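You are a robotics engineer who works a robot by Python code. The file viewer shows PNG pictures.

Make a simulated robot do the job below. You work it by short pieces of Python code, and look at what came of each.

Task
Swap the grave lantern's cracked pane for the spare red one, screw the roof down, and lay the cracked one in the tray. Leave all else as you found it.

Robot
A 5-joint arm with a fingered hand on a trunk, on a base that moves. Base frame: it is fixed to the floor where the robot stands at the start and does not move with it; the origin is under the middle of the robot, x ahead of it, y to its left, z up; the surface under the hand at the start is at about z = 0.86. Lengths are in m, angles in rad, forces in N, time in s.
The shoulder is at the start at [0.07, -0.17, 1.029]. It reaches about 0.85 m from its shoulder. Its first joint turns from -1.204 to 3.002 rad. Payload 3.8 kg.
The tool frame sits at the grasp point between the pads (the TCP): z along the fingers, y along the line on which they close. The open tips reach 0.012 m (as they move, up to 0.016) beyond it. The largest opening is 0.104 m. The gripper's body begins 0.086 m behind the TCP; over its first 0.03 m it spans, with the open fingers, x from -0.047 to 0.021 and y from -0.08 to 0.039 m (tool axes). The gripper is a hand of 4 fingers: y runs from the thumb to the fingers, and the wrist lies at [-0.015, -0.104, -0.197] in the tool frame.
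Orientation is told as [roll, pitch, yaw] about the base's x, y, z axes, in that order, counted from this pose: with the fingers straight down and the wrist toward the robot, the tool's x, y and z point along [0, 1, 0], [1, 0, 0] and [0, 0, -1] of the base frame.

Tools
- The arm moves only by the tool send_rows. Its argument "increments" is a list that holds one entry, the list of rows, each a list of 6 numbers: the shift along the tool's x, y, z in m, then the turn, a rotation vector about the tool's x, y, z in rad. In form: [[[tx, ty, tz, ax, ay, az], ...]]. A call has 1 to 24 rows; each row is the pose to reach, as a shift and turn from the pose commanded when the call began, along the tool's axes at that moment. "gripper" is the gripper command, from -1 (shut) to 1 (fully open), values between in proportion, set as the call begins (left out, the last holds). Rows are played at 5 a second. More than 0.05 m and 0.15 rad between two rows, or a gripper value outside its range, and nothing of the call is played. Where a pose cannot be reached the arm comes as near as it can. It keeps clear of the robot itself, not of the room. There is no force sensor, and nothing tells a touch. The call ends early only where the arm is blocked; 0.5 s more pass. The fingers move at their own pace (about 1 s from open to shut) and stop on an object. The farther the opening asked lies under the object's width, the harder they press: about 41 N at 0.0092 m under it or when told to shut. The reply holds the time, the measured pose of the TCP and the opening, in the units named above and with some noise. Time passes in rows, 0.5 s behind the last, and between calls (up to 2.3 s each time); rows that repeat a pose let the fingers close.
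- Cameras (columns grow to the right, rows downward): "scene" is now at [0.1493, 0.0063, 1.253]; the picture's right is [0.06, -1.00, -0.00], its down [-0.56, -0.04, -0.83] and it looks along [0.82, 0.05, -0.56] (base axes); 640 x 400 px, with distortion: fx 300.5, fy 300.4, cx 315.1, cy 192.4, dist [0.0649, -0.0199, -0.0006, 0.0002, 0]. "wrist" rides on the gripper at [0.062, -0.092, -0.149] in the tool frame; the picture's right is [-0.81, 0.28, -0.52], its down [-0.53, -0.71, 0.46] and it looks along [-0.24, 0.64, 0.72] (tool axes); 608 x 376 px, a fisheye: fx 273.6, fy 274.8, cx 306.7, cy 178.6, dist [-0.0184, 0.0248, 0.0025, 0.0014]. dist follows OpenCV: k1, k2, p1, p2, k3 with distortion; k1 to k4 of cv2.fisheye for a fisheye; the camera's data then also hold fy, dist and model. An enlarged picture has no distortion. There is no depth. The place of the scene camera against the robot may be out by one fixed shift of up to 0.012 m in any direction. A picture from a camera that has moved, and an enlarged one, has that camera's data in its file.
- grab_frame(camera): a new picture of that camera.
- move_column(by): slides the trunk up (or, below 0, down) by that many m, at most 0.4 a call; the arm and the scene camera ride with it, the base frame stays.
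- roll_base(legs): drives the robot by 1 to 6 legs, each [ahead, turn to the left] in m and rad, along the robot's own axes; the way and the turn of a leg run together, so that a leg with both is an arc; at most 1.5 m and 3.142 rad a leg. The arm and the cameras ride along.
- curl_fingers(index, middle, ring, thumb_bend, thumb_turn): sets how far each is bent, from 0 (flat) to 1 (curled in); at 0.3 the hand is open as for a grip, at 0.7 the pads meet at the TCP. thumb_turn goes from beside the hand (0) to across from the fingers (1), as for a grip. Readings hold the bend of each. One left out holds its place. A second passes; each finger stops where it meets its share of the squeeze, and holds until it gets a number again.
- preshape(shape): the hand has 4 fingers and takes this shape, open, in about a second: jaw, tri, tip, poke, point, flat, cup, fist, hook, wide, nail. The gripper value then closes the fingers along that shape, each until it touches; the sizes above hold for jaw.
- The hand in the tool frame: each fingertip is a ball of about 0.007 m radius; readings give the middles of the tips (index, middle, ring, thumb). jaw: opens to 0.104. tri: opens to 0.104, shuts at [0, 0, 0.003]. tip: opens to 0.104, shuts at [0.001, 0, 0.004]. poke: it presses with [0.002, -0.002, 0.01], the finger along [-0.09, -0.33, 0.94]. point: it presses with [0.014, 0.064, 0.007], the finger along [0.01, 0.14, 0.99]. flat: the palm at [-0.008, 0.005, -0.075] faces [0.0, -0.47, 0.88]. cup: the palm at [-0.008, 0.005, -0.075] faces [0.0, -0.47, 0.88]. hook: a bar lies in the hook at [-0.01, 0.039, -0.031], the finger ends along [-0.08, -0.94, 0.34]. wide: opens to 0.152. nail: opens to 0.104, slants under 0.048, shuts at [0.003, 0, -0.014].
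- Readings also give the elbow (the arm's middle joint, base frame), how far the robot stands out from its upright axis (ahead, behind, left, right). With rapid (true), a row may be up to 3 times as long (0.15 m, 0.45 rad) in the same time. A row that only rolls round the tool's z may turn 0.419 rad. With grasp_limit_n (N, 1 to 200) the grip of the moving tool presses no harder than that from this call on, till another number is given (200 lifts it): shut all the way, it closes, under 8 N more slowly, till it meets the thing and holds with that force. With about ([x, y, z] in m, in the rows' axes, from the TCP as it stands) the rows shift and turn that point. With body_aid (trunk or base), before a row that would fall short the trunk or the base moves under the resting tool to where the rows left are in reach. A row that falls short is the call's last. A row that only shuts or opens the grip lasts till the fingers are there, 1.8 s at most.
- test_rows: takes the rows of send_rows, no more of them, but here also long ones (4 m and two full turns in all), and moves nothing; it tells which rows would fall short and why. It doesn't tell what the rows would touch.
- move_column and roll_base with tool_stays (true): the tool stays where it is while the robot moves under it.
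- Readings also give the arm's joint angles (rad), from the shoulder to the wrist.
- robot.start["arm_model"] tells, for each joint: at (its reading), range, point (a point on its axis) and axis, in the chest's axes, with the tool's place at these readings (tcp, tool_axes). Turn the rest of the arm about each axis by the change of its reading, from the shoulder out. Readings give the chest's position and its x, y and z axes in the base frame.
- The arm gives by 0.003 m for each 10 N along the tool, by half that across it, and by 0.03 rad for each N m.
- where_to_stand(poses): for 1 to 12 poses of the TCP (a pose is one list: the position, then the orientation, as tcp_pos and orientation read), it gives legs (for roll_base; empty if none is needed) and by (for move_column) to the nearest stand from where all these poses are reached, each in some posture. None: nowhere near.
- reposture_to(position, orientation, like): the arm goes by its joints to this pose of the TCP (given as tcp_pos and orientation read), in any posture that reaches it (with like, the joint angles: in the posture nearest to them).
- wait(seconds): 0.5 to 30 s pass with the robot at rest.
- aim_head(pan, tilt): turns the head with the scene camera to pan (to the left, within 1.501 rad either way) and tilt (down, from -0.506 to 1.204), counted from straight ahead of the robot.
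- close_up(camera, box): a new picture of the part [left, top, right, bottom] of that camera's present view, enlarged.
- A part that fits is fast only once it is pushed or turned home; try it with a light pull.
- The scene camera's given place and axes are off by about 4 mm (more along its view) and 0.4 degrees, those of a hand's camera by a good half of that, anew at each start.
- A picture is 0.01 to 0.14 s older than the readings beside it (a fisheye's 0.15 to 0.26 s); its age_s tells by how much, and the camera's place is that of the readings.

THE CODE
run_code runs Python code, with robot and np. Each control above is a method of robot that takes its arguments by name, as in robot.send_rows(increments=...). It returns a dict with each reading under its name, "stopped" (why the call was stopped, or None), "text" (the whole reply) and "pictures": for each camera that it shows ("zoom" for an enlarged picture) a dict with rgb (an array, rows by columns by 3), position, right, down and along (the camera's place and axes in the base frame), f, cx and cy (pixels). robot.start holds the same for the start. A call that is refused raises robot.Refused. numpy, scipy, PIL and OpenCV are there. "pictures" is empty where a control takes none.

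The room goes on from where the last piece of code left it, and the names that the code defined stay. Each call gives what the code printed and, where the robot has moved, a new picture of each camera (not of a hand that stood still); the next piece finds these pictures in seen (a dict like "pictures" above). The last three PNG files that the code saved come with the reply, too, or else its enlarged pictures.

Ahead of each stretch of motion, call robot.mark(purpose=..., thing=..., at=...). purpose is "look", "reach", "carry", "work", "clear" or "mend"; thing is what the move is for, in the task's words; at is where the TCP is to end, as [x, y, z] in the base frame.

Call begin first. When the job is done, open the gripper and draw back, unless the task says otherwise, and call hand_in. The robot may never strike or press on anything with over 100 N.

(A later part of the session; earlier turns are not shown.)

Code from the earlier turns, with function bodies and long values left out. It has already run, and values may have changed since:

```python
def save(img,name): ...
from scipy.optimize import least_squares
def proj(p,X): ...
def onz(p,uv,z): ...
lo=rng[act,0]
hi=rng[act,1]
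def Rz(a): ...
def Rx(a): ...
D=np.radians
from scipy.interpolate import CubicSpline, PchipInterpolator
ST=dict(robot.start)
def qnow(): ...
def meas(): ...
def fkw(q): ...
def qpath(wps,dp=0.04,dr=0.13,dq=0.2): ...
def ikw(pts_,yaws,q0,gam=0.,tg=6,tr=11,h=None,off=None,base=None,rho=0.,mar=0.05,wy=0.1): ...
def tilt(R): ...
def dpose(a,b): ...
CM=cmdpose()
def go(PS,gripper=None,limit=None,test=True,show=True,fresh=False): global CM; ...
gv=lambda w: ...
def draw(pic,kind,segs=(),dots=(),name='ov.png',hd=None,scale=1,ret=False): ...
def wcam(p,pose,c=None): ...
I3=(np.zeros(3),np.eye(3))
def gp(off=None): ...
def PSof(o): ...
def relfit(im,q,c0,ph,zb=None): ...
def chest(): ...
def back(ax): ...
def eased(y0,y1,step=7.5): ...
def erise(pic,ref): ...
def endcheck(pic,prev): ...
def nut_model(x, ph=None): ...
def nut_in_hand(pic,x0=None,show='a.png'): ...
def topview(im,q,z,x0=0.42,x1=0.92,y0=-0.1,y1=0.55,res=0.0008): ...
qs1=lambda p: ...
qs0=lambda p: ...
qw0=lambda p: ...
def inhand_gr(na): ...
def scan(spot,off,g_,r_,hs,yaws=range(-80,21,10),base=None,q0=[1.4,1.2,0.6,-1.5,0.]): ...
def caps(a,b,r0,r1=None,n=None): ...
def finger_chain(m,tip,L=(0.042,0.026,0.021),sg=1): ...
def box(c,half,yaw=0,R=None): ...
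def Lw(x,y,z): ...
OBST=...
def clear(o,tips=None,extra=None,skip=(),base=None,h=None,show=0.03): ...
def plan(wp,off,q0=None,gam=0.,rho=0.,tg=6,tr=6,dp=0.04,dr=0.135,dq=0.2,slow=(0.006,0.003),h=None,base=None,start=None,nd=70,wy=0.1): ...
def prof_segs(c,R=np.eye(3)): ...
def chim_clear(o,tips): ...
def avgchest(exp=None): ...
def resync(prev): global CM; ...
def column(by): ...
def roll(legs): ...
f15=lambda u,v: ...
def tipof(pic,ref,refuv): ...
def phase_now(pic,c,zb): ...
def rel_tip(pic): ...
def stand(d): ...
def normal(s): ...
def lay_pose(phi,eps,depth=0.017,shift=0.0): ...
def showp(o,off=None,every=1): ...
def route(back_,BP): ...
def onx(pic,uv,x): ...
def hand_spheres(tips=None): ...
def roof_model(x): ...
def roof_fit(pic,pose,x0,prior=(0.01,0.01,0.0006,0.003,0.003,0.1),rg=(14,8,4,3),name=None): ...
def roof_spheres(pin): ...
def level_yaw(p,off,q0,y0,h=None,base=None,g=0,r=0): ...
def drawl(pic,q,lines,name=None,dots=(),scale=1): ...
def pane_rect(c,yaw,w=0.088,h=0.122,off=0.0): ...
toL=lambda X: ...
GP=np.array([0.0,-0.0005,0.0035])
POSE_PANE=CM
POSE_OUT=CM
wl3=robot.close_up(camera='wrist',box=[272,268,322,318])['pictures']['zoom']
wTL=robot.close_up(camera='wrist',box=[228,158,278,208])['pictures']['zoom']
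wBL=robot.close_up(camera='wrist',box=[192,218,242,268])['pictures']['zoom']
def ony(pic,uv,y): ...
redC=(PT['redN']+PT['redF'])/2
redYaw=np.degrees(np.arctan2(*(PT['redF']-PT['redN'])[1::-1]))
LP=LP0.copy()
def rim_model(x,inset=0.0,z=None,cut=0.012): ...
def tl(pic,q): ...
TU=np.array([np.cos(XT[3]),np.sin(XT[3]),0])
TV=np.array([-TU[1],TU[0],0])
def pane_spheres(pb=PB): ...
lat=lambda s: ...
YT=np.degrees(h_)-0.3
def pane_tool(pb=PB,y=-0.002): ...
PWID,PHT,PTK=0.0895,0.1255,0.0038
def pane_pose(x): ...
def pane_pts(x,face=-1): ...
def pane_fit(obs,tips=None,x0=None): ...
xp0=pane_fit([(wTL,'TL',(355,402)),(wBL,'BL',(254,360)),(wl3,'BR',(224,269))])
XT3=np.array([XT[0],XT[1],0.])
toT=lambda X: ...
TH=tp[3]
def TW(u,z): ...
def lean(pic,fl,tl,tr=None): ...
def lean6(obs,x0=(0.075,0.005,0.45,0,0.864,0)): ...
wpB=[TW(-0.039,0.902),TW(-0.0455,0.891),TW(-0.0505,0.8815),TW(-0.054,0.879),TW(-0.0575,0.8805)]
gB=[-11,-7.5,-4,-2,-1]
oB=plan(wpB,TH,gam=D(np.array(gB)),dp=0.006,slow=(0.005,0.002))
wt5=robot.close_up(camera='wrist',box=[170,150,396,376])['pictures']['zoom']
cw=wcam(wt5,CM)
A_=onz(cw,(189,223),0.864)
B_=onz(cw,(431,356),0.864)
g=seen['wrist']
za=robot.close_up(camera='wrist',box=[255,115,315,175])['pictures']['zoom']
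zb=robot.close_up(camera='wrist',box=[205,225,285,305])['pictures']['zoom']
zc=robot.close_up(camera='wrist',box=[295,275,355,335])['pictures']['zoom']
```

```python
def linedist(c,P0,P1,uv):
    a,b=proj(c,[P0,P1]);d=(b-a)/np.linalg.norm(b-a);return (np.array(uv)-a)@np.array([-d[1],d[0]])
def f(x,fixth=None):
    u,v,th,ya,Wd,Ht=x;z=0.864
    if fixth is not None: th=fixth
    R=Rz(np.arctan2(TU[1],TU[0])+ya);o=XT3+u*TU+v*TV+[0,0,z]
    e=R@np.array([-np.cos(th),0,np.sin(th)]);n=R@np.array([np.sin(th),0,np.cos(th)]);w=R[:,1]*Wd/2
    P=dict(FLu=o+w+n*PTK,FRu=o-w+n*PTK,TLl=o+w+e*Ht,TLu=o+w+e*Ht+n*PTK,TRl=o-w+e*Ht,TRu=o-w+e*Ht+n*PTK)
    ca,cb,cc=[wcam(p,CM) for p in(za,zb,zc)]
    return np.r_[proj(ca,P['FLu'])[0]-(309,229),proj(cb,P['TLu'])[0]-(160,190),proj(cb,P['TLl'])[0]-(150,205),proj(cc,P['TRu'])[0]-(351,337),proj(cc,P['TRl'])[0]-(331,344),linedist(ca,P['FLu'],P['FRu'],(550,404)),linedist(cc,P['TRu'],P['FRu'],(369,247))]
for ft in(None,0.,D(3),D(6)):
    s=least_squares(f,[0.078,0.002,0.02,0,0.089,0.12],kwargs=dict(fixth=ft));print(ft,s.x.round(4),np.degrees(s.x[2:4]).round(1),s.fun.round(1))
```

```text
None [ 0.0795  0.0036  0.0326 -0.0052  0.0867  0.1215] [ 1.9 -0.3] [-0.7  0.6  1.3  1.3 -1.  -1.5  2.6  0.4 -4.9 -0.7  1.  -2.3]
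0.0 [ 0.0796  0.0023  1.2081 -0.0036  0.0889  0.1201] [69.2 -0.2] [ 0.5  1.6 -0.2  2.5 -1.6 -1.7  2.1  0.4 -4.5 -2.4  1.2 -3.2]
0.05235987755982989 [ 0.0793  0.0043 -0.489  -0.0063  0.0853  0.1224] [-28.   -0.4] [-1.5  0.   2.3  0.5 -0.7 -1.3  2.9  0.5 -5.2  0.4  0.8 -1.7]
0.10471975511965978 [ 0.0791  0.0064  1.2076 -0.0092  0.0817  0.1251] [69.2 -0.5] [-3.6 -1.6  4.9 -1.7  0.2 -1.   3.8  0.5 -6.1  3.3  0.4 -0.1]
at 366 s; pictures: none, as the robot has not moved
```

```python
PHT=0.121
c,A,hd=chest();print(c,np.degrees(hd))
sr=robot.close_up(camera='scene',box=[505,205,625,305])['pictures']['zoom'];save(sr['rgb'],'sr.png')
e=np.array([np.cos(D(redYaw)),np.sin(D(redYaw)),0])
def panelines(C,yaw,H=0.09):
    e=np.array([np.cos(D(yaw)),np.sin(D(yaw)),0]);a=C+e*PWID/2;b=C-e*PWID/2;dz=np.array([0,0,-H]);return [np.array([a+dz,a,b,b+dz])]
draw(sr,'s',panelines(redC,redYaw),name='sr2.png')
G=redC+[0,0,-0.018]
for hdg in(21.35,18,15,12,9):
    for h in(1.26,1.31):
        a=ikw([G],[D(redYaw-90)],[0.6,0.75,0.9,-1.55,1.5],0,6,6,h=h,off=GP,base=(c[0],c[1],D(hdg)),wy=0.3)[0];print(hdg,h,a['q'].round(2),a['er'].round(2),round(a['ep'],4),tilt(a['R']).round(1))
print(lo,hi)
```

```text
[-0.0513  0.2491  1.3097] 21.351368330857255
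21.35 1.26 [ 0.58  0.95  1.07 -1.87  1.36] [-5.6  -6.17  0.  ] 0.0001 [-94.8  -5.6  -6.2]
21.35 1.31 [ 0.52  0.91  1.01 -1.76  1.43] [-5.78 -5.3   0.  ] 0.0 [-94.8  -5.8  -5.3]
18 1.26 [ 0.62  0.9   1.11 -1.85  1.37] [-2.66 -2.67  0.  ] 0.0 [-95.   -2.7  -2.7]
18 1.31 [ 0.57  0.86  1.04 -1.74  1.43] [-2.64 -2.25  0.  ] 0.0 [-95.   -2.6  -2.3]
15 1.26 [ 0.66  0.84  1.12 -1.84  1.37] [ 0.1   0.09 -0.  ] 0.0 [-95.1   0.1   0.1]
15 1.31 [ 0.61  0.81  1.05 -1.73  1.42] [ 0.24  0.19 -0.  ] 0.0 [-95.1   0.2   0.2]
12 1.26 [ 0.71  0.79  1.13 -1.82  1.36] [ 2.88  2.55 -0.  ] 0.0 [-95.    2.9   2.6]
12 1.31 [ 0.65  0.75  1.05 -1.71  1.41] [ 3.08  2.4  -0.  ] 0.0 [-95.    3.1   2.4]
9 1.26 [ 0.75  0.73  1.12 -1.8   1.35] [ 5.61  4.74 -0.  ] 0.0 [-94.9   5.6   4.8]
9 1.31 [ 0.7   0.7   1.04 -1.68  1.4 ] [ 5.84  4.41 -0.  ] 0.0 [-94.9   5.8   4.4]
[-1.1519 -0.4014  0.0349 -2.0071 -3.002 ] [2.9671 2.5656 2.5133 2.0071 3.002 ]
at 366 s; pictures: sr.png, sr2.png
```

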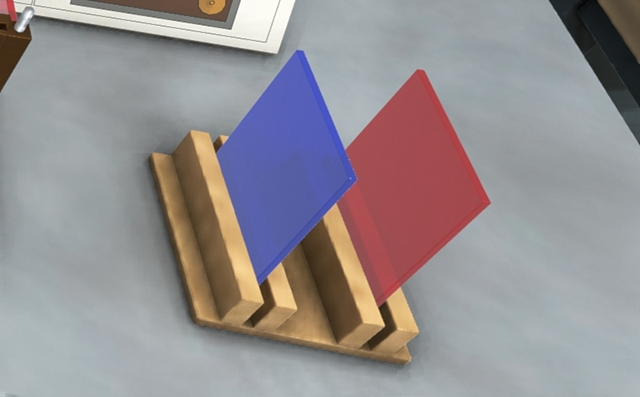

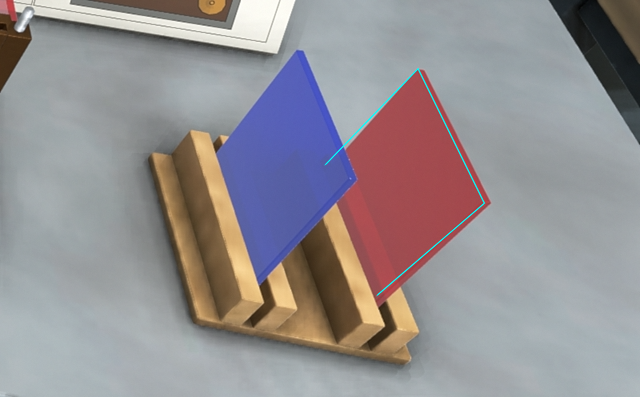

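```python
c,A,hd=chest();B15=(c[0],c[1],D(15.2))
PRE=redC+[0,0,0.05]
aPre=ikw([PRE],[D(redYaw-90)],[0.6,0.75,0.9,-1.55,1.5],0,6,6,off=GP,base=B15,wy=0.3)[0];print('pre',aPre['q'].round(3),aPre['er'].round(2))
p0=gp(GP);
up=ikw([p0+[0,0,z] for z in(0.02,0.06,0.12)],[D(YT)]*3,qnow(),D(np.array([-1,-2,-3])),6,6,off=GP)
q0=ikw([p0],[D(YT)],qnow(),D(-1),6,6,off=GP)[0]['q']
def qo(Q):
    return [dict(q=q,p=fkw(q)[0],R=fkw(q)[1]) for q in Q]
best=None
mid1=np.array([0.72,0.17,1.40,-1.55,0.35]);
for z1,z2 in[(1.085,1.105)]:
    m1=ikw([[0.655,0.22,z1]],[D(-10)],[0.7,0.15,1.4,-1.4,0.3],0,3,3,off=GP,wy=0.02)[0]
    m2=ikw([[0.63,0.02,z2]],[D(-50)],[0.7,0.5,1.3,-1.6,0.9],0,3,3,off=GP,wy=0.02)[0]
    print(m1['q'].round(2),m1['er'].round(1),m2['q'].round(2),m2['er'].round(1))
    Q=qpath([q0]+[a['q'] for a in up]+[m1['q'],m2['q'],aPre['q']],dp=0.042,dr=0.135)
    o=qo(Q);showp(o,GP);clear(o)
print('fk-CM',dpose(fkw(q0),CM))
```

```text
pre [ 0.687  0.859  1.142 -1.873  1.345] [ 0.06  0.06 -0.  ]
[ 0.81  0.25  1.56 -1.78  0.4 ] [ 1.3  3.6 -2.4] [ 0.68  0.64  1.7  -1.96  0.91] [-2.9  4.  -3.5]
0 [0.671  0.3652 0.9233] [21.1 -1.6  0.2] [ 0.75  0.    1.06 -1.14  0.01] 0.0
1 [0.6714 0.3654 0.9651] [21.1 -2.5  0.2] [ 0.77  0.    1.17 -1.25  0.01] 0.0
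2 [0.6683 0.3636 1.006 ] [21.  -2.8  0.2] [ 0.8   0.    1.26 -1.37  0.01] 0.0
3 [0.6598 0.3342 1.0334] [16.  -0.9  1. ] [ 0.8   0.04  1.37 -1.51  0.08] 0.0
4 [0.6572 0.2971 1.0523] [8.7 0.4 1.9] [ 0.81  0.11  1.45 -1.62  0.18] 0.0
5 [0.6558 0.2606 1.0681] [1.1 1.1 2.7] [ 0.81  0.17  1.51 -1.7   0.28] 0.0
6 [0.6551 0.2249 1.0829] [-6.5  1.3  3.5] [ 0.81  0.24  1.56 -1.77  0.39] 0.0
7 [0.6528 0.1867 1.0916] [-14.2   1.2   3.8] [ 0.8   0.31  1.6  -1.82  0.48] 0.0
8 [0.6471 0.1457 1.092 ] [-21.9   1.3   3.3] [ 0.77  0.39  1.63 -1.87  0.58] 0.0
9 [0.6399 0.1046 1.0912] [-29.6   0.8   2.7] [ 0.73  0.46  1.66 -1.91  0.68] 0.0
10 [0.633  0.0649 1.0931] [-37.2  -0.4   2.3] [ 0.7   0.54  1.69 -1.94  0.78] 0.0
11 [0.6296 0.0289 1.1009] [-44.6  -2.4   3.2] [ 0.68  0.62  1.7  -1.96  0.88] 0.0
12 [ 0.6324 -0.0027  1.1118] [-51.9  -4.    5.4] [ 0.68  0.68  1.69 -1.96  0.98] 0.0
13 [ 0.6344 -0.0379  1.1098] [-59.6  -3.9   6. ] [ 0.68  0.73  1.62 -1.95  1.07] 0.0
14 [ 0.6339 -0.074   1.0991] [-67.2  -3.    5.4] [ 0.68  0.78  1.52 -1.94  1.15] 0.0
15 [ 0.6302 -0.11    1.0829] [-74.6  -1.8   4.1] [ 0.68  0.81  1.41 -1.93  1.22] 0.0
16 [ 0.6226 -0.1452  1.0625] [-81.9  -0.8   2.2] [ 0.68  0.84  1.28 -1.9   1.29] 0.0
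17 [ 0.6111 -0.1778  1.039 ] [-88.9   0.1   0.1] [ 0.69  0.86  1.14 -1.87  1.35] 0.0
clear {'trayN': (0.0286, 'thumb', 0)}
fk-CM (array([ 0., -0.,  0.]), array([0., 0., 0.]))
at 366 s; pictures: none, as the robot has not moved
```

```python
robot.mark(purpose='clear',thing='cracked pane',at=[0.671,0.365,0.968])
o1=[dict(p=CM[0]+[0,0,0.012],R=CM[1])]
go([(up[0]['p']*0.6+CM[0]*0.4,CM[1])]+PSof(o[:2]),show=False)
robot.mark(purpose='reach',thing='spare red pane',at=[float(v) for v in redC+[0,0,-0.0145]])
last=o[-1];prev=o[-2]
Qe=[prev['q']+(last['q']-prev['q'])*t for t in(0.65,0.92,1.0)]
go(PSof(o[2:-1])+PSof(qo(Qe)),gripper=gv(0.03))
roll([[0,D(15.2)-chest()[2]]])
print(gp(GP),tilt(CM[1]))
wr1=robot.grab_frame(camera='wrist')['pictures']['wrist'];save(drawl(wr1,wcam(wr1,CM),panelines(redC,redYaw),scale=2),'wr1.png')
sr=robot.close_up(camera='scene',box=[440,140,620,300])['pictures']['zoom'];draw(sr,'s',panelines(redC,redYaw),name='sr2.png')
```

```text
t 370.6 tcp [0.6112, -0.1784, 1.0427] ori [  0.2  -0.2 -89. ] w 0.0286 q [ 0.681  0.859  1.152 -1.88   1.351] chest [-0.0517, 0.2483, 1.3103] hd 21.35 stopped None
meas-cmd (array([ 0.0001, -0.    ,  0.0002]), array([-0.23, -0.11, -0.09])) tilt [-89.   -0.2   0.2]
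t 371.6 tcp [0.5621, -0.2465, 1.0411] ori [ -0.1  -0.1 -95.1] w 0.0286 q [ 0.681  0.859  1.148 -1.876  1.349] chest [-0.05, 0.2487, 1.3089] hd 21.35 stopped None
chest from tool [-0.0511  0.2492  1.3087] 15.19 read [-0.05    0.2487  1.3089] 15.19
[ 0.5616 -0.2465  1.0381] [-95.1102  -0.0465   0.0693]
at 372 s; pictures: scene, wrist, wr1.png, sr2.png
```

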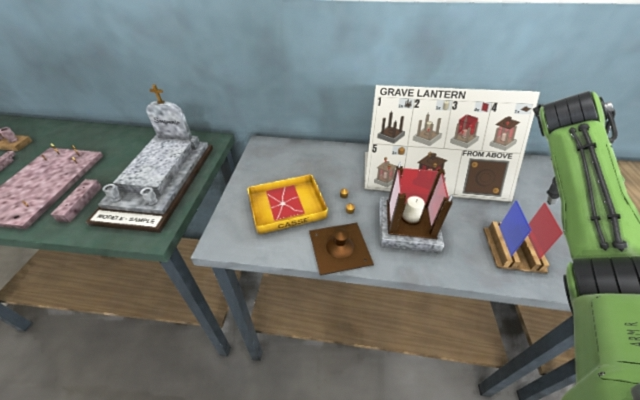

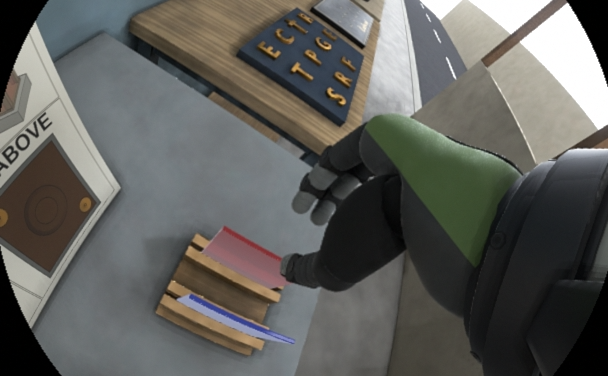

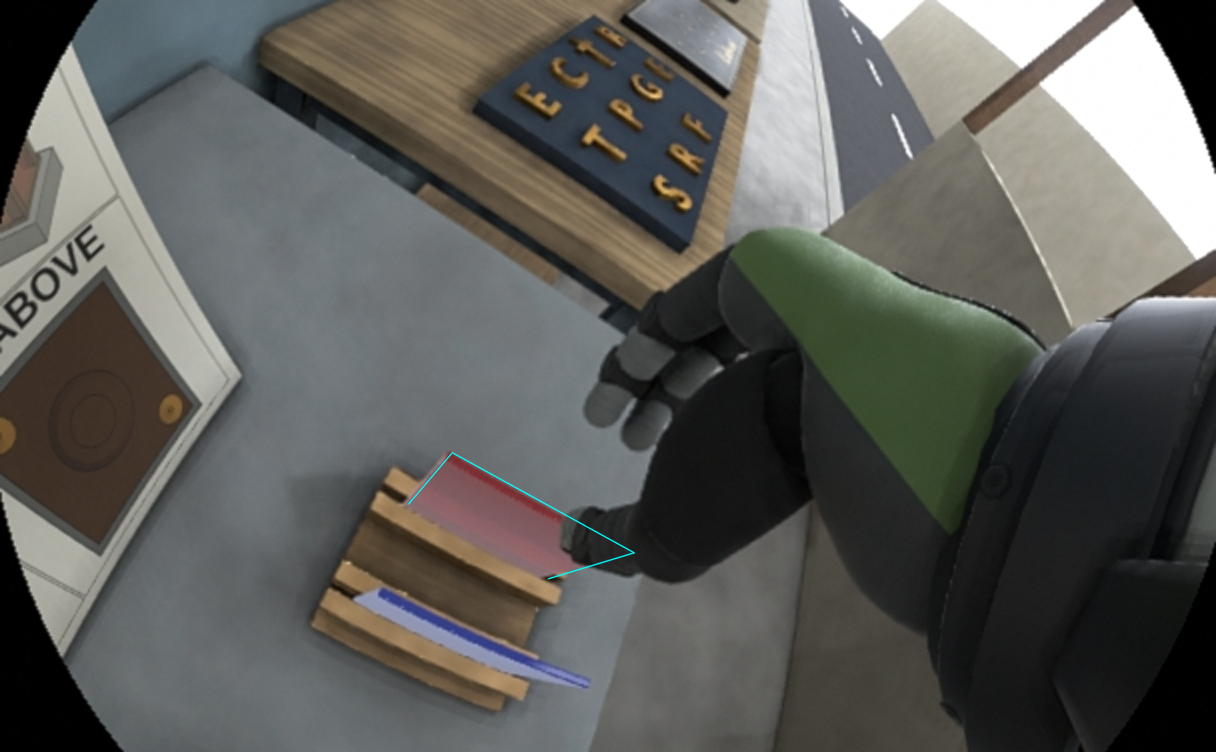

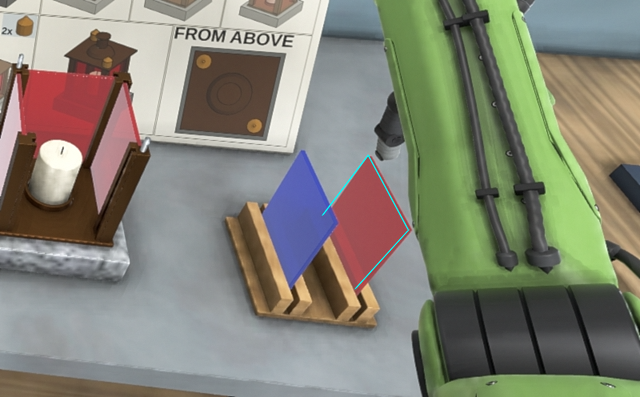

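```python
wr2=robot.close_up(camera='wrist',box=[195,210,295,310])['pictures']['zoom'];save(wr2['rgb'],'wr2.png')
save(drawl(wr2,wcam(wr2,CM),panelines(redC,redYaw)),'wr2o.png')
wr3=robot.close_up(camera='wrist',box=[165,240,301,376])['pictures']['zoom'];save(wr3['rgb'],'wr3.png')
```

```text
at 372 s; pictures: wr2.png, wr2o.png, wr3.png
```

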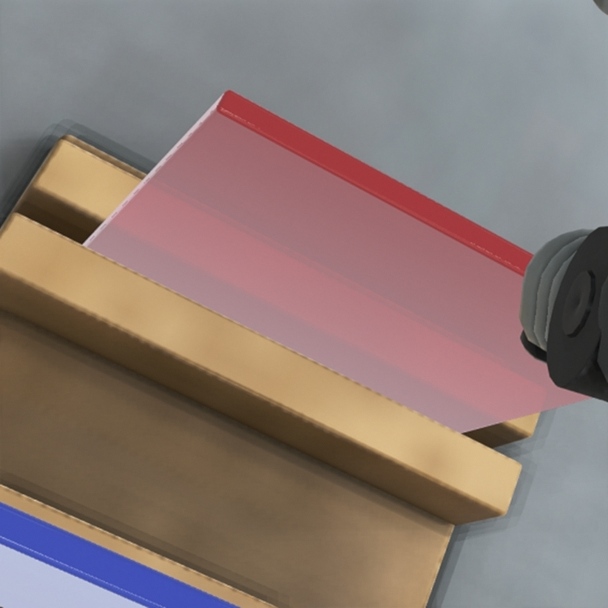

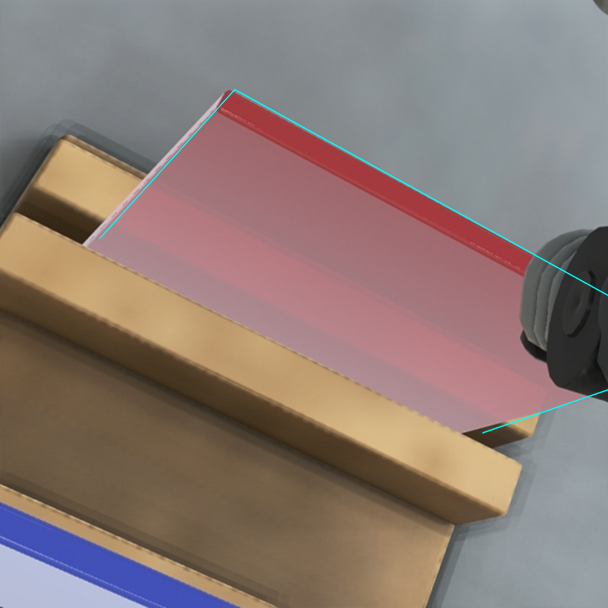

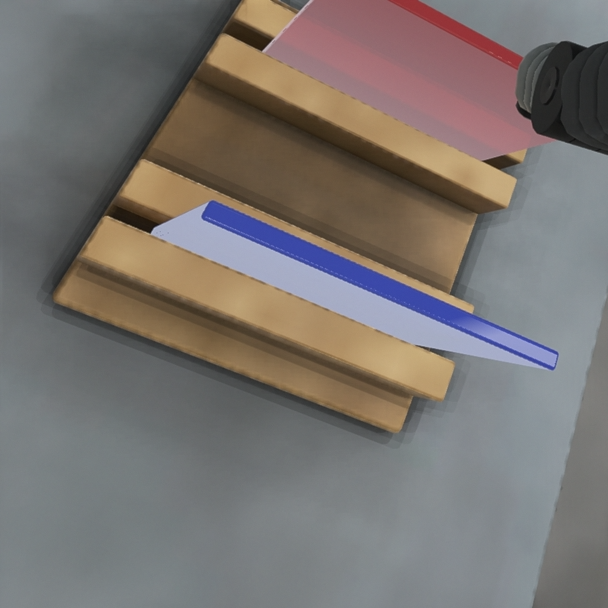

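```python
c2=wcam(wr2,CM);c3=wcam(wr3,CM)
def ppts(C,yaw,lean_=0):
    R=Rz(yaw)@Rx(lean_);w=R[:,0]*PWID/2;t=R[:,1]*PTK/2;d=-R[:,2]*PHT
    return dict(Lf=C+w+t,Lb=C+w-t,Rf=C-w+t,Rb=C-w-t,Lf0=C+w+t+d,Rf0=C-w+t+d,Lb0=C+w-t+d)
def f(x):
    B=ppts(np.array([x[0],x[1],x[2]]),x[3]);R_=ppts(np.array([x[4],x[5],x[2]]),x[6],x[7])
    r=[proj(c3,B['Lb'])[0]-(209,200),proj(c3,B['Lf'])[0]-(201,218),proj(c3,B['Rb'])[0]-(559,351),proj(c3,B['Rf'])[0]-(555,371),proj(c2,R_['Lb'])[0]-(228,89),proj(c2,R_['Lf'])[0]-(217,112)]
    return np.r_[np.concatenate(r),linedist(c2,R_['Lb'],R_['Rb'],(531,254)),linedist(c2,R_['Lf'],R_['Lf0'],(88,247)),linedist(c2,R_['Rf'],R_['Rf0'],(583,399)),linedist(c2,R_['Rf'],R_['Rf0'],(465,432))]
s=least_squares(f,[0.566,-0.187,0.989,-0.09,0.5616,-0.2464,-0.09,0],x_scale=[1e-3]*3+[1e-2]+[1e-3]*2+[1e-2]*2);x=s.x;print(x.round(4),np.degrees(x[[3,6,7]]).round(2),s.fun.round(1))
redC2=np.array([x[4],x[5],x[2]]);redYaw2=np.degrees(x[6])
print('CM',CM[0],'meas',meas()[0],'fk',fkw(qnow())[0])
print('in tool',CM[1].T@(redC2-CM[0]))
```

```text
[ 0.5675 -0.1849  0.9868 -0.0806  0.5621 -0.2454 -0.0792 -0.0391] [-4.62 -4.54 -2.24] [ 1.5 -0.2 -1.   0.5  0.1  0.7 -0.7 -0.9  0.5  0.9 -0.7 -0.5  1.  -0.5  1.  -0.4]
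CM [ 0.5616 -0.247   1.0416] meas [ 0.5621 -0.2465  1.0411] fk [ 0.561  -0.2467  1.0405]
in tool [ 0.0003 -0.0017  0.0548]
at 372 s; pictures: none, as the robot has not moved
```

```python
G=np.array([0.5621,-0.2470,0.9686]);p0=gp(GP)
o=plan([list(p0)+[-95.1],list(G)+[-94.9]],GP,dp=0.02,slow=(0.008,0.003),tg=2,tr=2,wy=0.02);showp(o,GP,2);clear(o,skip=('red',))
go(PSof(o))
wr4=robot.close_up(camera='wrist',box=[220,150,360,290])['pictures']['zoom'];save(drawl(wr4,wcam(wr4,CM),panelines(redC2,redYaw2)),'wr4.png')
```

```text
0 [ 0.5617 -0.2466  1.0265] [-95.2  -0.1  -0.1] [ 0.67  0.85  1.13 -1.85  1.36] 0.0
2 [ 0.562  -0.2468  0.9902] [-95.1  -0.1  -0.1] [ 0.63  0.83  1.08 -1.77  1.4 ] 0.0
4 [ 0.5621 -0.247   0.9723] [-94.9  -0.   -0. ] [ 0.61  0.81  1.05 -1.73  1.42] 0.0
5 [ 0.5621 -0.247   0.9686] [-94.9  -0.   -0. ] [ 0.61  0.81  1.05 -1.72  1.42] 0.0
clear {'blue': (0.0092, 'thumb', 5)}
t 373.2 tcp [0.561, -0.246, 0.9722] ori [  0.1  -0.1 -95. ] w 0.0286 q [ 0.602  0.808  1.051 -1.724  1.426] chest [-0.0504, 0.248, 1.3109] hd 15.19 stopped None
meas-cmd (array([-0.0011,  0.0015,  0.0001]), array([-0.06, -0.06, -0.09])) tilt [-95.   -0.1   0.1]
at 373 s; pictures: scene, wrist, wr4.png
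```

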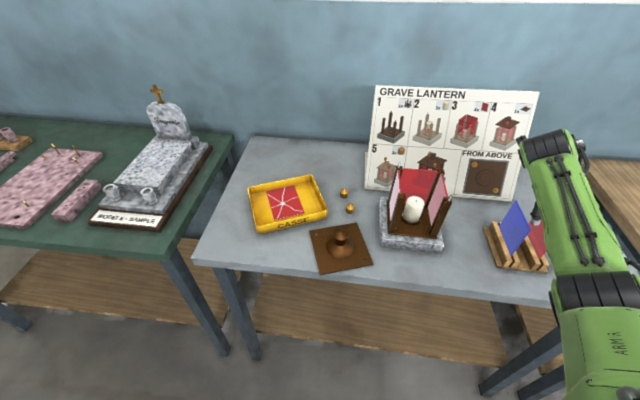

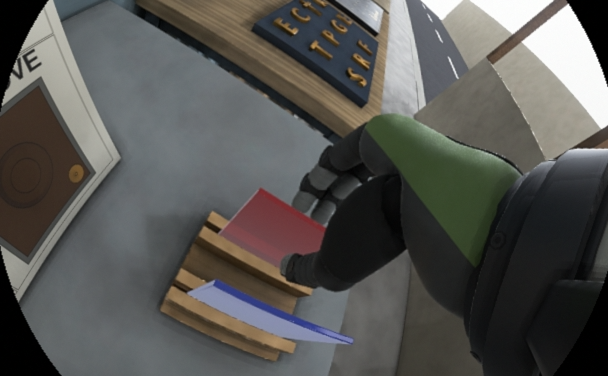

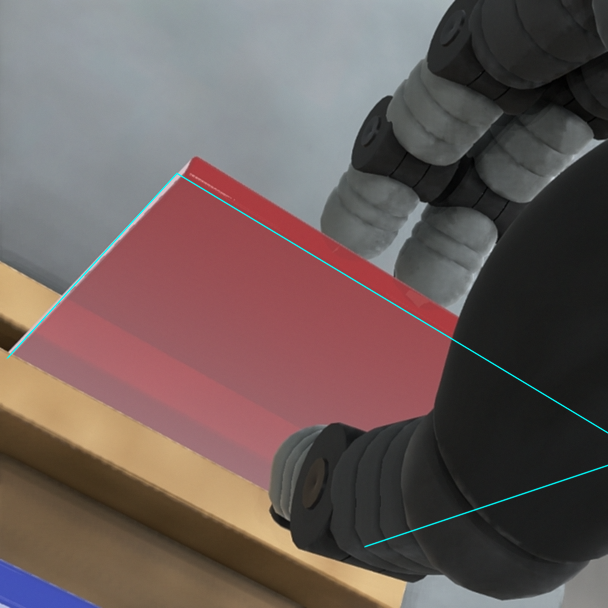

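```python
go([CM],gripper=-1,limit=12);print(ST['fingertips'])
wr5=robot.close_up(camera='wrist',box=[200,160,340,300])['pictures']['zoom'];save(wr5['rgb'],'wr5.png')
c,A,hd=chest();BL_=(c[0],c[1],LP[2])
p0=gp(GP)
for h in(1.31,1.36,1.40):
    for z in(1.005,1.145,1.16):
        a=ikw([[0.5727,0.0342,z]],[LP[2]],[0.7,0,1.4,-1.5,0],0,3,3,h=h,off=GP,base=BL_,wy=0.1)[0];print(h,z,a['q'].round(2),a['er'].round(2),round(a['ep'],4))
for dz in(0.04,0.06,0.08,0.1,0.14):
    a=ikw([p0+[0,0,dz]],[D(-94.9)],qnow(),0,3,3,off=GP,wy=0.03)[0];print(dz,a['q'].round(2),a['er'].round(2),round(a['ep'],4))
print(robot.start['text'][:1500])
```

```text
t 375.1 tcp [0.561, -0.2464, 0.9719] ori [  0.1  -0.1 -95. ] w 0.0027 q [ 0.602  0.808  1.051 -1.723  1.426] chest [-0.0503, 0.248, 1.3109] hd 15.19 stopped None
meas-cmd (array([-0.0011,  0.0011, -0.0002]), array([-0.06, -0.06, -0.09])) tilt [-95.   -0.1   0.1]
[[0.0074, 0.006, 0.003], [-0.0105, 0.0062, 0.0035], [-0.025, -0.007, -0.0597], [0.0, -0.0075, 0.0025]]
1.31 1.005 [ 0.64 -0.    1.6  -1.59  0.  ] [ 0.    0.04 -0.  ] 0.0
1.31 1.145 [ 0.91 -0.    1.65 -1.91  0.  ] [ 0.    0.04 -0.  ] 0.0
1.31 1.16 [ 0.95 -0.    1.64 -1.94  0.  ] [ 0.    0.04 -0.  ] 0.0
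1.36 1.005 [ 0.57 -0.    1.53 -1.45  0.  ] [ 0.    0.04 -0.  ] 0.0
1.36 1.145 [ 0.8  -0.    1.65 -1.81  0.  ] [ 0.    0.04 -0.  ] 0.0
1.36 1.16 [ 0.83 -0.    1.65 -1.84  0.  ] [ 0.    0.04 -0.  ] 0.0
1.4 1.005 [ 0.52 -0.    1.46 -1.33  0.  ] [ 0.    0.04 -0.  ] 0.0
1.4 1.145 [ 0.72 -0.    1.64 -1.72  0.  ] [ 0.    0.04 -0.  ] 0.0
1.4 1.16 [ 0.75 -0.    1.65 -1.75  0.  ] [ 0.    0.04 -0.  ] 0.0
0.04 [ 0.65  0.84  1.11 -1.81  1.38] [-0.18 -0.16  0.04] 0.0
0.06 [ 0.67  0.85  1.13 -1.85  1.35] [-0.09 -0.08  0.02] 0.0
0.08 [ 0.7   0.87  1.15 -1.89  1.33] [ 0.11  0.12 -0.03] 0.0
0.1 [ 0.73  0.88  1.17 -1.93  1.31] [ 0.42  0.46 -0.12] 0.0
0.14 [ 0.72  0.92  1.31 -1.96  1.29] [-3.27  4.04 -2.99] 0.0007
time_s: 0.0
tcp_pos: [0.5988, 0.0029, 1.2626]
orientation: [-0.001, 0.0, -0.001]
gripper_width: 0.1038
shape: jaw
bend: [0.3, 0.3, 0.3, 0.3, 0.97]
fingertips: [[0.0067, 0.058, 0.0028], [-0.0111, 0.0585, 0.0037], [-0.0273, 0.0592, -0.0005], [-0.0002, -0.0588, 0.0018]]
joint angles: [2.217, -0.258, 0.0, 0.314, 0.0, -1.885, 0.258]
elbow: [0.3158, -0.0821, 1.251]
trunk travel left (down, up): [-0.482, 0.458]
robot x, y, heading: [-0.0004, -0.0036, -0.004]
stands out: [0.674, 0.272, 0.309, 0.309]
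chest position: [0.0012, 0.0001, 1.0292]
chest axes: [[1.0, 0.0, -0.0001], [0.0, 1.0, 0.0001], [0.0001, -0.0001, 1.0]]
head pan, tilt: [0.065, 0.599]
at 375 s; pictures: scene, wrist, wr5.png
```

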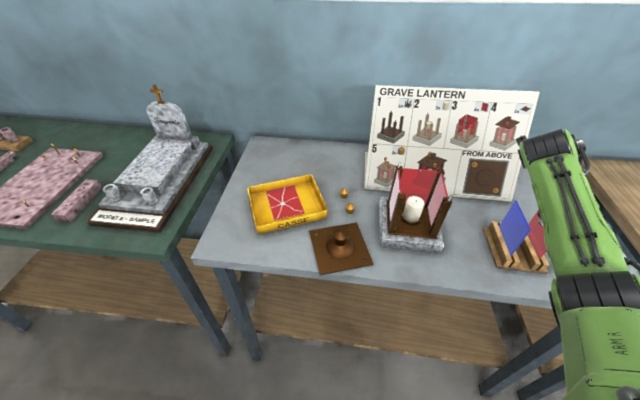

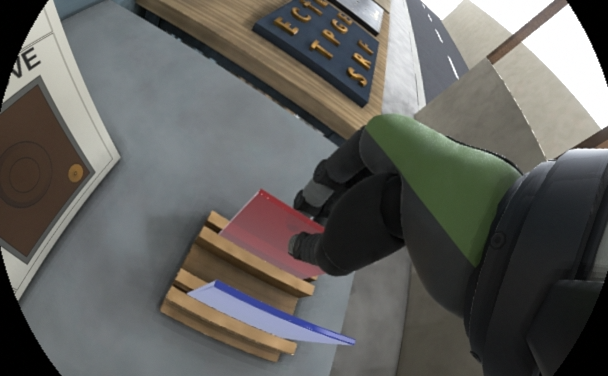

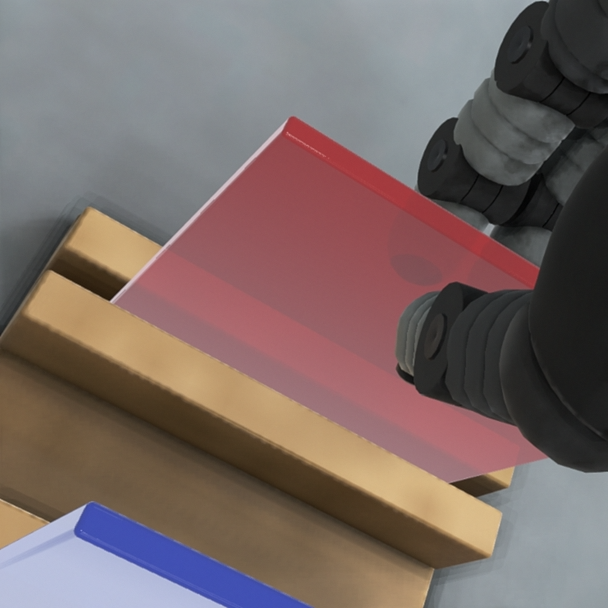

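```python
def lev(p,q0,y0,h=None,base=None,off=GP):
    a=ikw([p],[D(y0)],q0,0,1,1,h=h,off=off,base=base,wy=0.0005,mar=0.03)[0]
    for k in range(3): a=ikw([p],[D(tilt(a['R'])[0])],a['q'],0,1,1,h=h,off=off,base=base,wy=0.0005,mar=0.03)[0]
    return a
for h in(1.311,1.39):
    print('trunk',h)
    for p,y0,q0 in[((0.40,-0.35,1.08),-100,[0.73,0.8,1.3,-1.9,1.2]),((0.47,-0.25,1.11),-80,[0.73,0.7,1.4,-1.9,1.]),((0.52,-0.15,1.135),-60,[0.8,0.5,1.5,-1.9,0.7]),((0.55,-0.06,1.155),-30,[0.9,0.3,1.6,-1.9,0.4]),((0.5727,0.0342,1.155),-5.5,[0.9,0,1.6,-1.9,0])]:
        a=lev(p,q0,y0,h,BL_);print(p,tilt(a['R']).round(1),a['q'].round(2),round(a['ep'],4))
```

```text
trunk 1.311
(0.4, -0.35, 1.08) [-94.9  -0.2  -0.1] [ 0.68  0.77  1.46 -1.98  1.11] 0.0001
(0.47, -0.25, 1.11) [-65.4   0.    0. ] [ 0.75  0.58  1.63 -1.96  0.73] 0.0
(0.52, -0.15, 1.135) [-41.5   0.    0. ] [ 0.84  0.38  1.68 -1.96  0.42] 0.0
(0.55, -0.06, 1.155) [-23.1   0.   -0. ] [ 0.91  0.19  1.69 -1.97  0.19] 0.0
(0.5727, 0.0342, 1.155) [-5.4  0.   0. ] [ 0.93 -0.    1.64 -1.93 -0.  ] 0.0
trunk 1.39
(0.4, -0.35, 1.08) [-96.3   0.    0. ] [ 0.55  0.73  1.39 -1.83  1.23] 0.0
(0.47, -0.25, 1.11) [-66.   0.   0.] [ 0.59  0.56  1.59 -1.79  0.83] 0.0
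(0.52, -0.15, 1.135) [-42.1   0.    0. ] [ 0.67  0.37  1.67 -1.79  0.49] 0.0
(0.55, -0.06, 1.155) [-23.5   0.   -0. ] [ 0.73  0.19  1.69 -1.8   0.23] 0.0
(0.5727, 0.0342, 1.155) [-5.4 -0.  -0. ] [ 0.76 -0.    1.65 -1.76 -0.  ] 0.0
at 375 s; pictures: none, as the robot has not moved
```

```python
robot.mark(purpose='carry',thing='spare red pane',at=[0.5732,0.0341,1.006])
p0=gp(GP)
o=plan([list(p0)+[-94.9],list(p0+[0,0,0.09])+[-95.1]],GP,dp=0.025,slow=(0.004,0.006),tg=2,tr=2,wy=0.02);showp(o,GP,2)
go(PSof(o))
wr6=robot.close_up(camera='wrist',box=[190,165,330,305])['pictures']['zoom'];save(wr6['rgb'],'wr6.png');print(ST['fingertips'])
```

```text
0 [ 0.5621 -0.247   0.9748] [-95.  -0.  -0.] [ 0.61  0.81  1.06 -1.74  1.41] 0.0
2 [ 0.5621 -0.247   1.0137] [-95.1  -0.1  -0.1] [ 0.65  0.84  1.11 -1.82  1.37] 0.0
4 [ 0.5621 -0.247   1.0507] [-94.9   0.1   0.2] [ 0.71  0.87  1.16 -1.89  1.33] 0.0
5 [ 0.5621 -0.247   1.0586] [-94.8   0.2   0.3] [ 0.72  0.87  1.16 -1.91  1.32] 0.0
t 376.8 tcp [0.5625, -0.2468, 1.0622] ori [  0.3   0.2 -95. ] w 0.0012 q [ 0.71   0.873  1.171 -1.913  1.323] chest [-0.0503, 0.248, 1.3109] hd 15.19 stopped None
meas-cmd (array([0.0005, 0.0007, 0.0001]), array([-0.01, -0.03, -0.22])) tilt [-95.    0.2   0.3]
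[[0.0081, 0.0068, 0.0035], [-0.0094, 0.0059, 0.0035], [-0.0249, -0.0051, -0.0655], [-0.0004, -0.0086, 0.0026]]
at 377 s; pictures: scene, wrist, wr6.png
```

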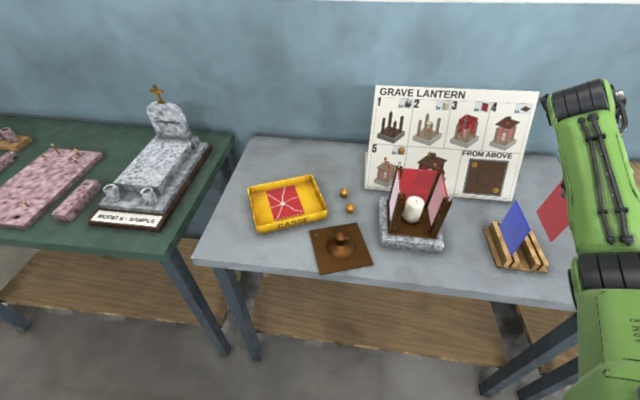

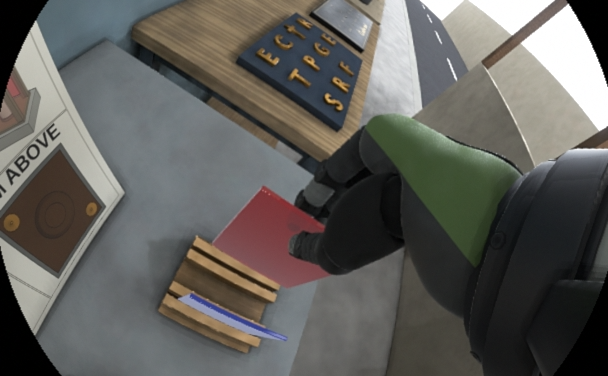

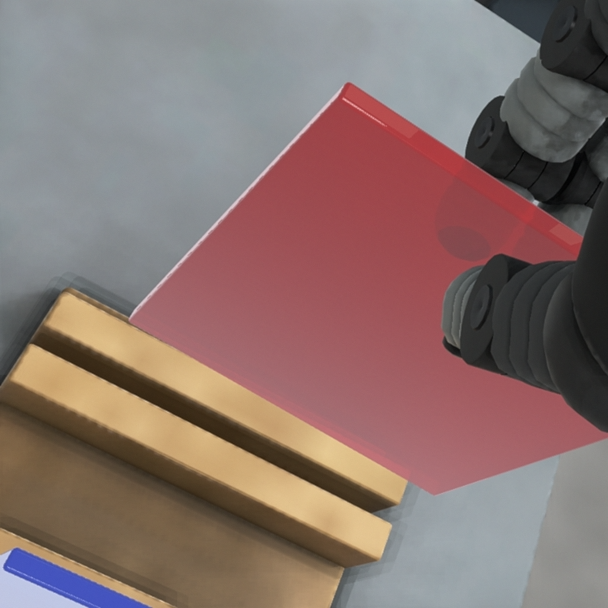

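```python
xr=pane_fit([(wr6,'TL',(339,95)),(wr6,'BL',(130,320)),(wr6,'BR',(434,494))])
print('old',xp0, pane_pts(xp0))
pb=pane_pose(xr)[0]+pane_pose(xr)[1]@[0,0,PHT]
c,A,hd=chest()
# where the hand will be after the turn
Rt=Rz(LP[2]-hd);pS=c+Rt@(gp(GP)-c);print('after turn',pS)
END=np.array([0.5727,0.0342,1.152])
wps=[pS,(0.425,-0.315,1.088),(0.49,-0.20,1.122),(0.535,-0.085,1.146),(0.562,-0.005,1.152),END]
def levpath(wps,y0,q0,h=None,base=None,off=GP,n=40):
    wps=np.array(wps,float);s=np.r_[0,np.cumsum(np.linalg.norm(np.diff(wps,axis=0),axis=1))];Pp=PchipInterpolator(s,wps)(np.linspace(0,s[-1],n));out=[];y=y0;q=q0
    for p in Pp:
        a=lev(p,q,y,h,base,off);y=tilt(a['R'])[0];q=a['q'];out.append(list(p)+[y])
    return out
lp=levpath(wps,-115,qnow(),base=BL_,n=16)
o=plan(lp,GP,base=BL_,tg=2,tr=2,wy=0.03,dp=0.04,dr=0.12);showp(o,GP);clear(o,extra=pane_spheres(pb),skip=('red',),base=BL_)
```

```text
pane top [-0.002   0.0006 -0.0154] rot deg [0.94 0.41 2.17] bottom [-0.0011 -0.0014  0.1056] res [-0.1  0.7 -1.7 -1.5  1.8  1.2 -2.4  0.4]
old [-0.0021 -0.0013 -0.0147  0.0187 -0.0112  0.004 ] {'TL': array([ 0.0426, -0.003 , -0.0142]), 'BL': array([ 0.0413, -0.0053,  0.1068]), 'BR': array([-0.0482, -0.0056,  0.1058]), 'TR': array([-0.0469, -0.0034, -0.0152])}
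after turn [ 0.3474 -0.4315  1.0586]
0 [ 0.3532 -0.4235  1.0605] [-112.9   -0.    -0. ] [ 0.71  0.86  1.2  -1.92  1.29] 0.0
1 [ 0.366  -0.4052  1.0648] [-108.8   -0.    -0. ] [ 0.7   0.84  1.27 -1.94  1.25] 0.0
2 [ 0.3841 -0.3788  1.0713] [-102.    -0.1    0.1] [ 0.69  0.81  1.36 -1.96  1.19] 0.0
3 [ 0.3989 -0.3564  1.077 ] [-95.3  -1.    0.5] [ 0.67  0.78  1.45 -1.96  1.12] 0.0002
4 [ 0.414  -0.3328  1.0832] [-88.6  -1.5   0.7] [ 0.67  0.75  1.53 -1.96  1.05] 0.0002
5 [ 0.429  -0.3085  1.0899] [-81.8  -1.7   0.7] [ 0.67  0.71  1.59 -1.96  0.97] 0.0002
6 [ 0.444  -0.2839  1.0971] [-75.1  -1.7   0.7] [ 0.69  0.66  1.63 -1.96  0.88] 0.0002
7 [ 0.4589 -0.2588  1.105 ] [-68.3  -1.7   0.6] [ 0.71  0.61  1.67 -1.96  0.79] 0.0002
8 [ 0.4735 -0.2327  1.1131] [-61.5  -1.7   0.5] [ 0.74  0.56  1.69 -1.96  0.7 ] 0.0002
9 [ 0.4874 -0.2054  1.1206] [-54.7  -1.8   0.4] [ 0.76  0.51  1.72 -1.96  0.61] 0.0002
10 [ 0.5002 -0.177   1.1278] [-48.   -2.1   0.3] [ 0.78  0.45  1.74 -1.96  0.52] 0.0002
11 [ 0.5121 -0.1473  1.1349] [-41.2  -2.4   0.2] [ 0.8   0.38  1.76 -1.96  0.43] 0.0002
12 [ 0.5239 -0.1158  1.1415] [-34.4  -2.6   0.1] [ 0.82  0.32  1.77 -1.96  0.34] 0.0002
13 [ 0.536  -0.0822  1.1463] [-27.7  -2.2   0.1] [ 0.85  0.24  1.76 -1.96  0.26] 0.0002
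14 [ 0.5482 -0.0479  1.1499] [-20.9  -1.3   0.1] [ 0.88  0.17  1.73 -1.96  0.18] 0.0001
15 [ 0.5593 -0.0139  1.1518] [-14.4  -0.1   0. ] [ 0.91  0.1   1.69 -1.96  0.1 ] 0.0
16 [0.5661 0.0094 1.152 ] [-10.  -0.  -0.] [ 0.92  0.05  1.67 -1.94  0.05] 0.0
17 [0.5696 0.0222 1.152 ] [-7.6 -0.  -0. ] [ 0.93  0.02  1.66 -1.94  0.02] 0.0
18 [0.5715 0.0292 1.152 ] [-6.3 -0.  -0. ] [ 0.93  0.01  1.65 -1.93  0.01] 0.0
19 [0.5727 0.0342 1.152 ] [-5.4  0.  -0. ] [ 0.93 -0.    1.64 -1.93 -0.  ] 0.0
clear {'body': (0.0224, 'held', 14), 'studNR': (0.0059, 'held', 14)}
at 377 s; pictures: none, as the robot has not moved
```

```python
def corners(tag,boxes=((236,162,286,212),(192,218,242,268),(262,263,312,313))):
    ps=[robot.close_up(camera='wrist',box=list(b))['pictures']['zoom'] for b in boxes]
    for p,n in zip(ps,('TL','BL','BR')): save(p['rgb'],tag+n+'.png')
    return ps
rTL,rBL,rBR=corners('r')
```

```text
at 377 s; pictures: rTL.png, rBL.png, rBR.png
```

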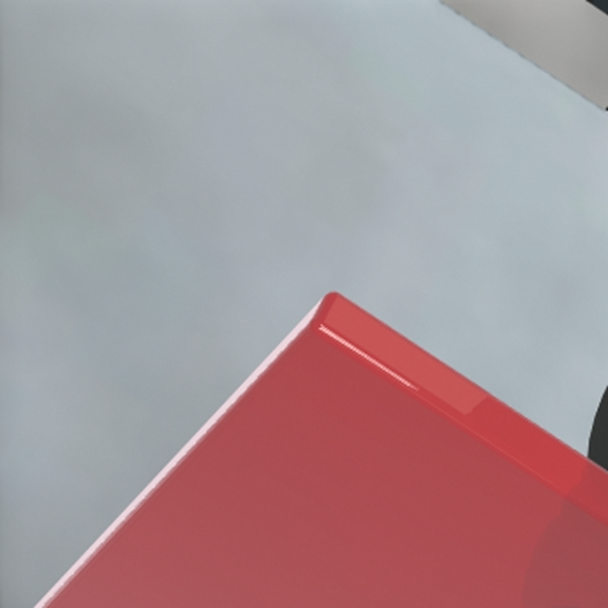

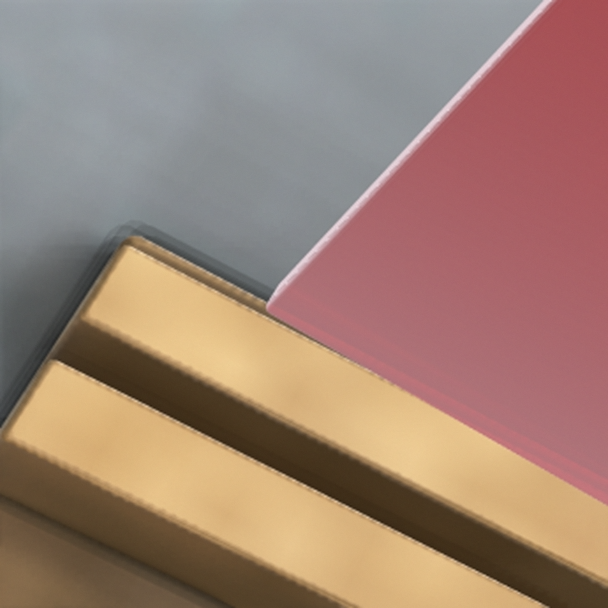

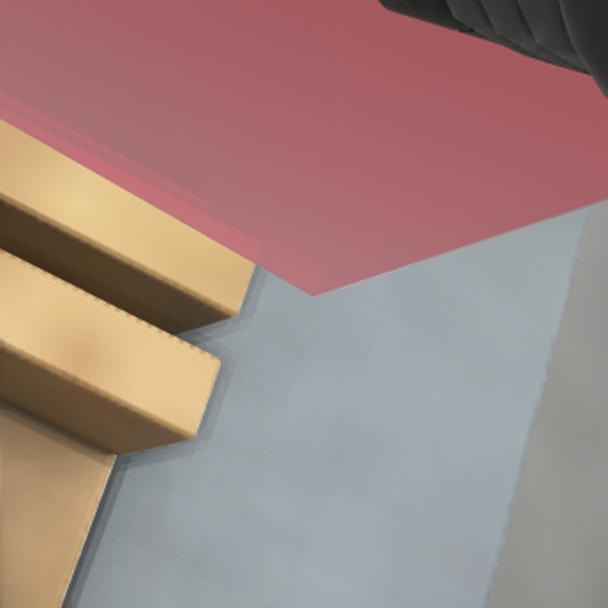

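```python
def ppt(x,W=None,H=None):
    W=PWID if W is None else W;H=PHT if H is None else H
    t,R=pane_pose(x);w=W/2;d={}
    for f_,s in(('',-1),('b',1)):
        y=s*PTK/2
        for k,v in{'TL':[w,y,0],'BL':[w,y,H],'BR':[-w,y,H],'TR':[-w,y,0]}.items(): d[k+f_]=t+R@np.array(v)
    return d
def pfit(pts,lines,tips,free=False,x0=None,sig=2.0):
    tips=np.array(tips);mid=((tips[0]+tips[1])/2+tips[3])/2
    def f(x):
        P=ppt(x,*(x[6:8] if free else(None,None)));t,R=pane_pose(x)
        r=[(proj(wcam(p,I3),P[k])[0]-uv)/sig for p,k,uv in pts]+[[linedist(wcam(p,I3),P[a],P[b],uv)/sig] for p,a,b,uv in lines]
        r=np.r_[np.concatenate(r),((mid-t)@R[:,1])/0.0007]
        return np.r_[r,(x[6]-0.0893)/0.001,(x[7]-0.121)/0.002] if free else r
    x0=[0,-0.001,-0.015,0,0,0] if x0 is None else list(x0[:6])
    s=least_squares(f,x0+([0.0895,0.121] if free else[]),x_scale=[1e-3]*3+[1e-2]*3+([1e-3]*2 if free else []));x=s.x;t,R=pane_pose(x)
    sd=np.sqrt(np.diag(np.linalg.inv(s.jac.T@s.jac)))
    print('top',x[:3].round(4),'rot',np.degrees(x[3:6]).round(2),'+-',np.degrees(sd[3:6]).round(2),'bottom',(t+R@[0,0,x[7] if free else PHT]).round(4),x[6:].round(4),'res',s.fun.round(1));return x
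tipsR=np.mean([[[0.0074, 0.006, 0.003], [-0.0105, 0.0062, 0.0035], [-0.025, -0.007, -0.0597], [0.0, -0.0075, 0.0025]],ST['fingertips']],0)
ptsR=[(rTL,'TLb',(332,289)),(rTL,'TL',(315,326)),(rBL,'BL',(266,308)),(rBR,'BR',(314,297))]
linR=[(rTL,'TLb','TRb',(607,469)),(rBR,'BR','TR',(607,199)),(rBL,'BL','BR',(607,505)),(rTL,'TLb','BLb',(34,606)),(wr6,'TLb','TRb',(582,236))]
for fr in(False,True): xr=pfit(ptsR,linR,tipsR,fr)
save(wTL['rgb'],'oTL.png');save(wBL['rgb'],'oBL.png');save(wl3['rgb'],'oBR.png')
```

```text
top [-0.0023  0.0007 -0.0149] rot [1.08 0.5  2.01] +- [0.12 0.08 0.17] bottom [-0.0012 -0.0015  0.1061] [] res [ 1.2 -0.5 -1.   0.1 -1.2 -0.2  0.8  0.3 -0.6 -0.3  0.5  0.2 -0.1 -1.9]
top [-0.0016 -0.0003 -0.0163] rot [0.85 0.37 2.07] +- [0.29 0.13 0.17] bottom [-0.0008 -0.002   0.1047] [0.0886 0.121 ] res [ 1.3 -0.6 -1.2  0.2 -0.6  0.1  0.  -0.1 -0.4 -0.2  0.5  0.6  0.  -0.6 -0.7  0. ]
at 377 s; pictures: oTL.png, oBL.png, oBR.png
```

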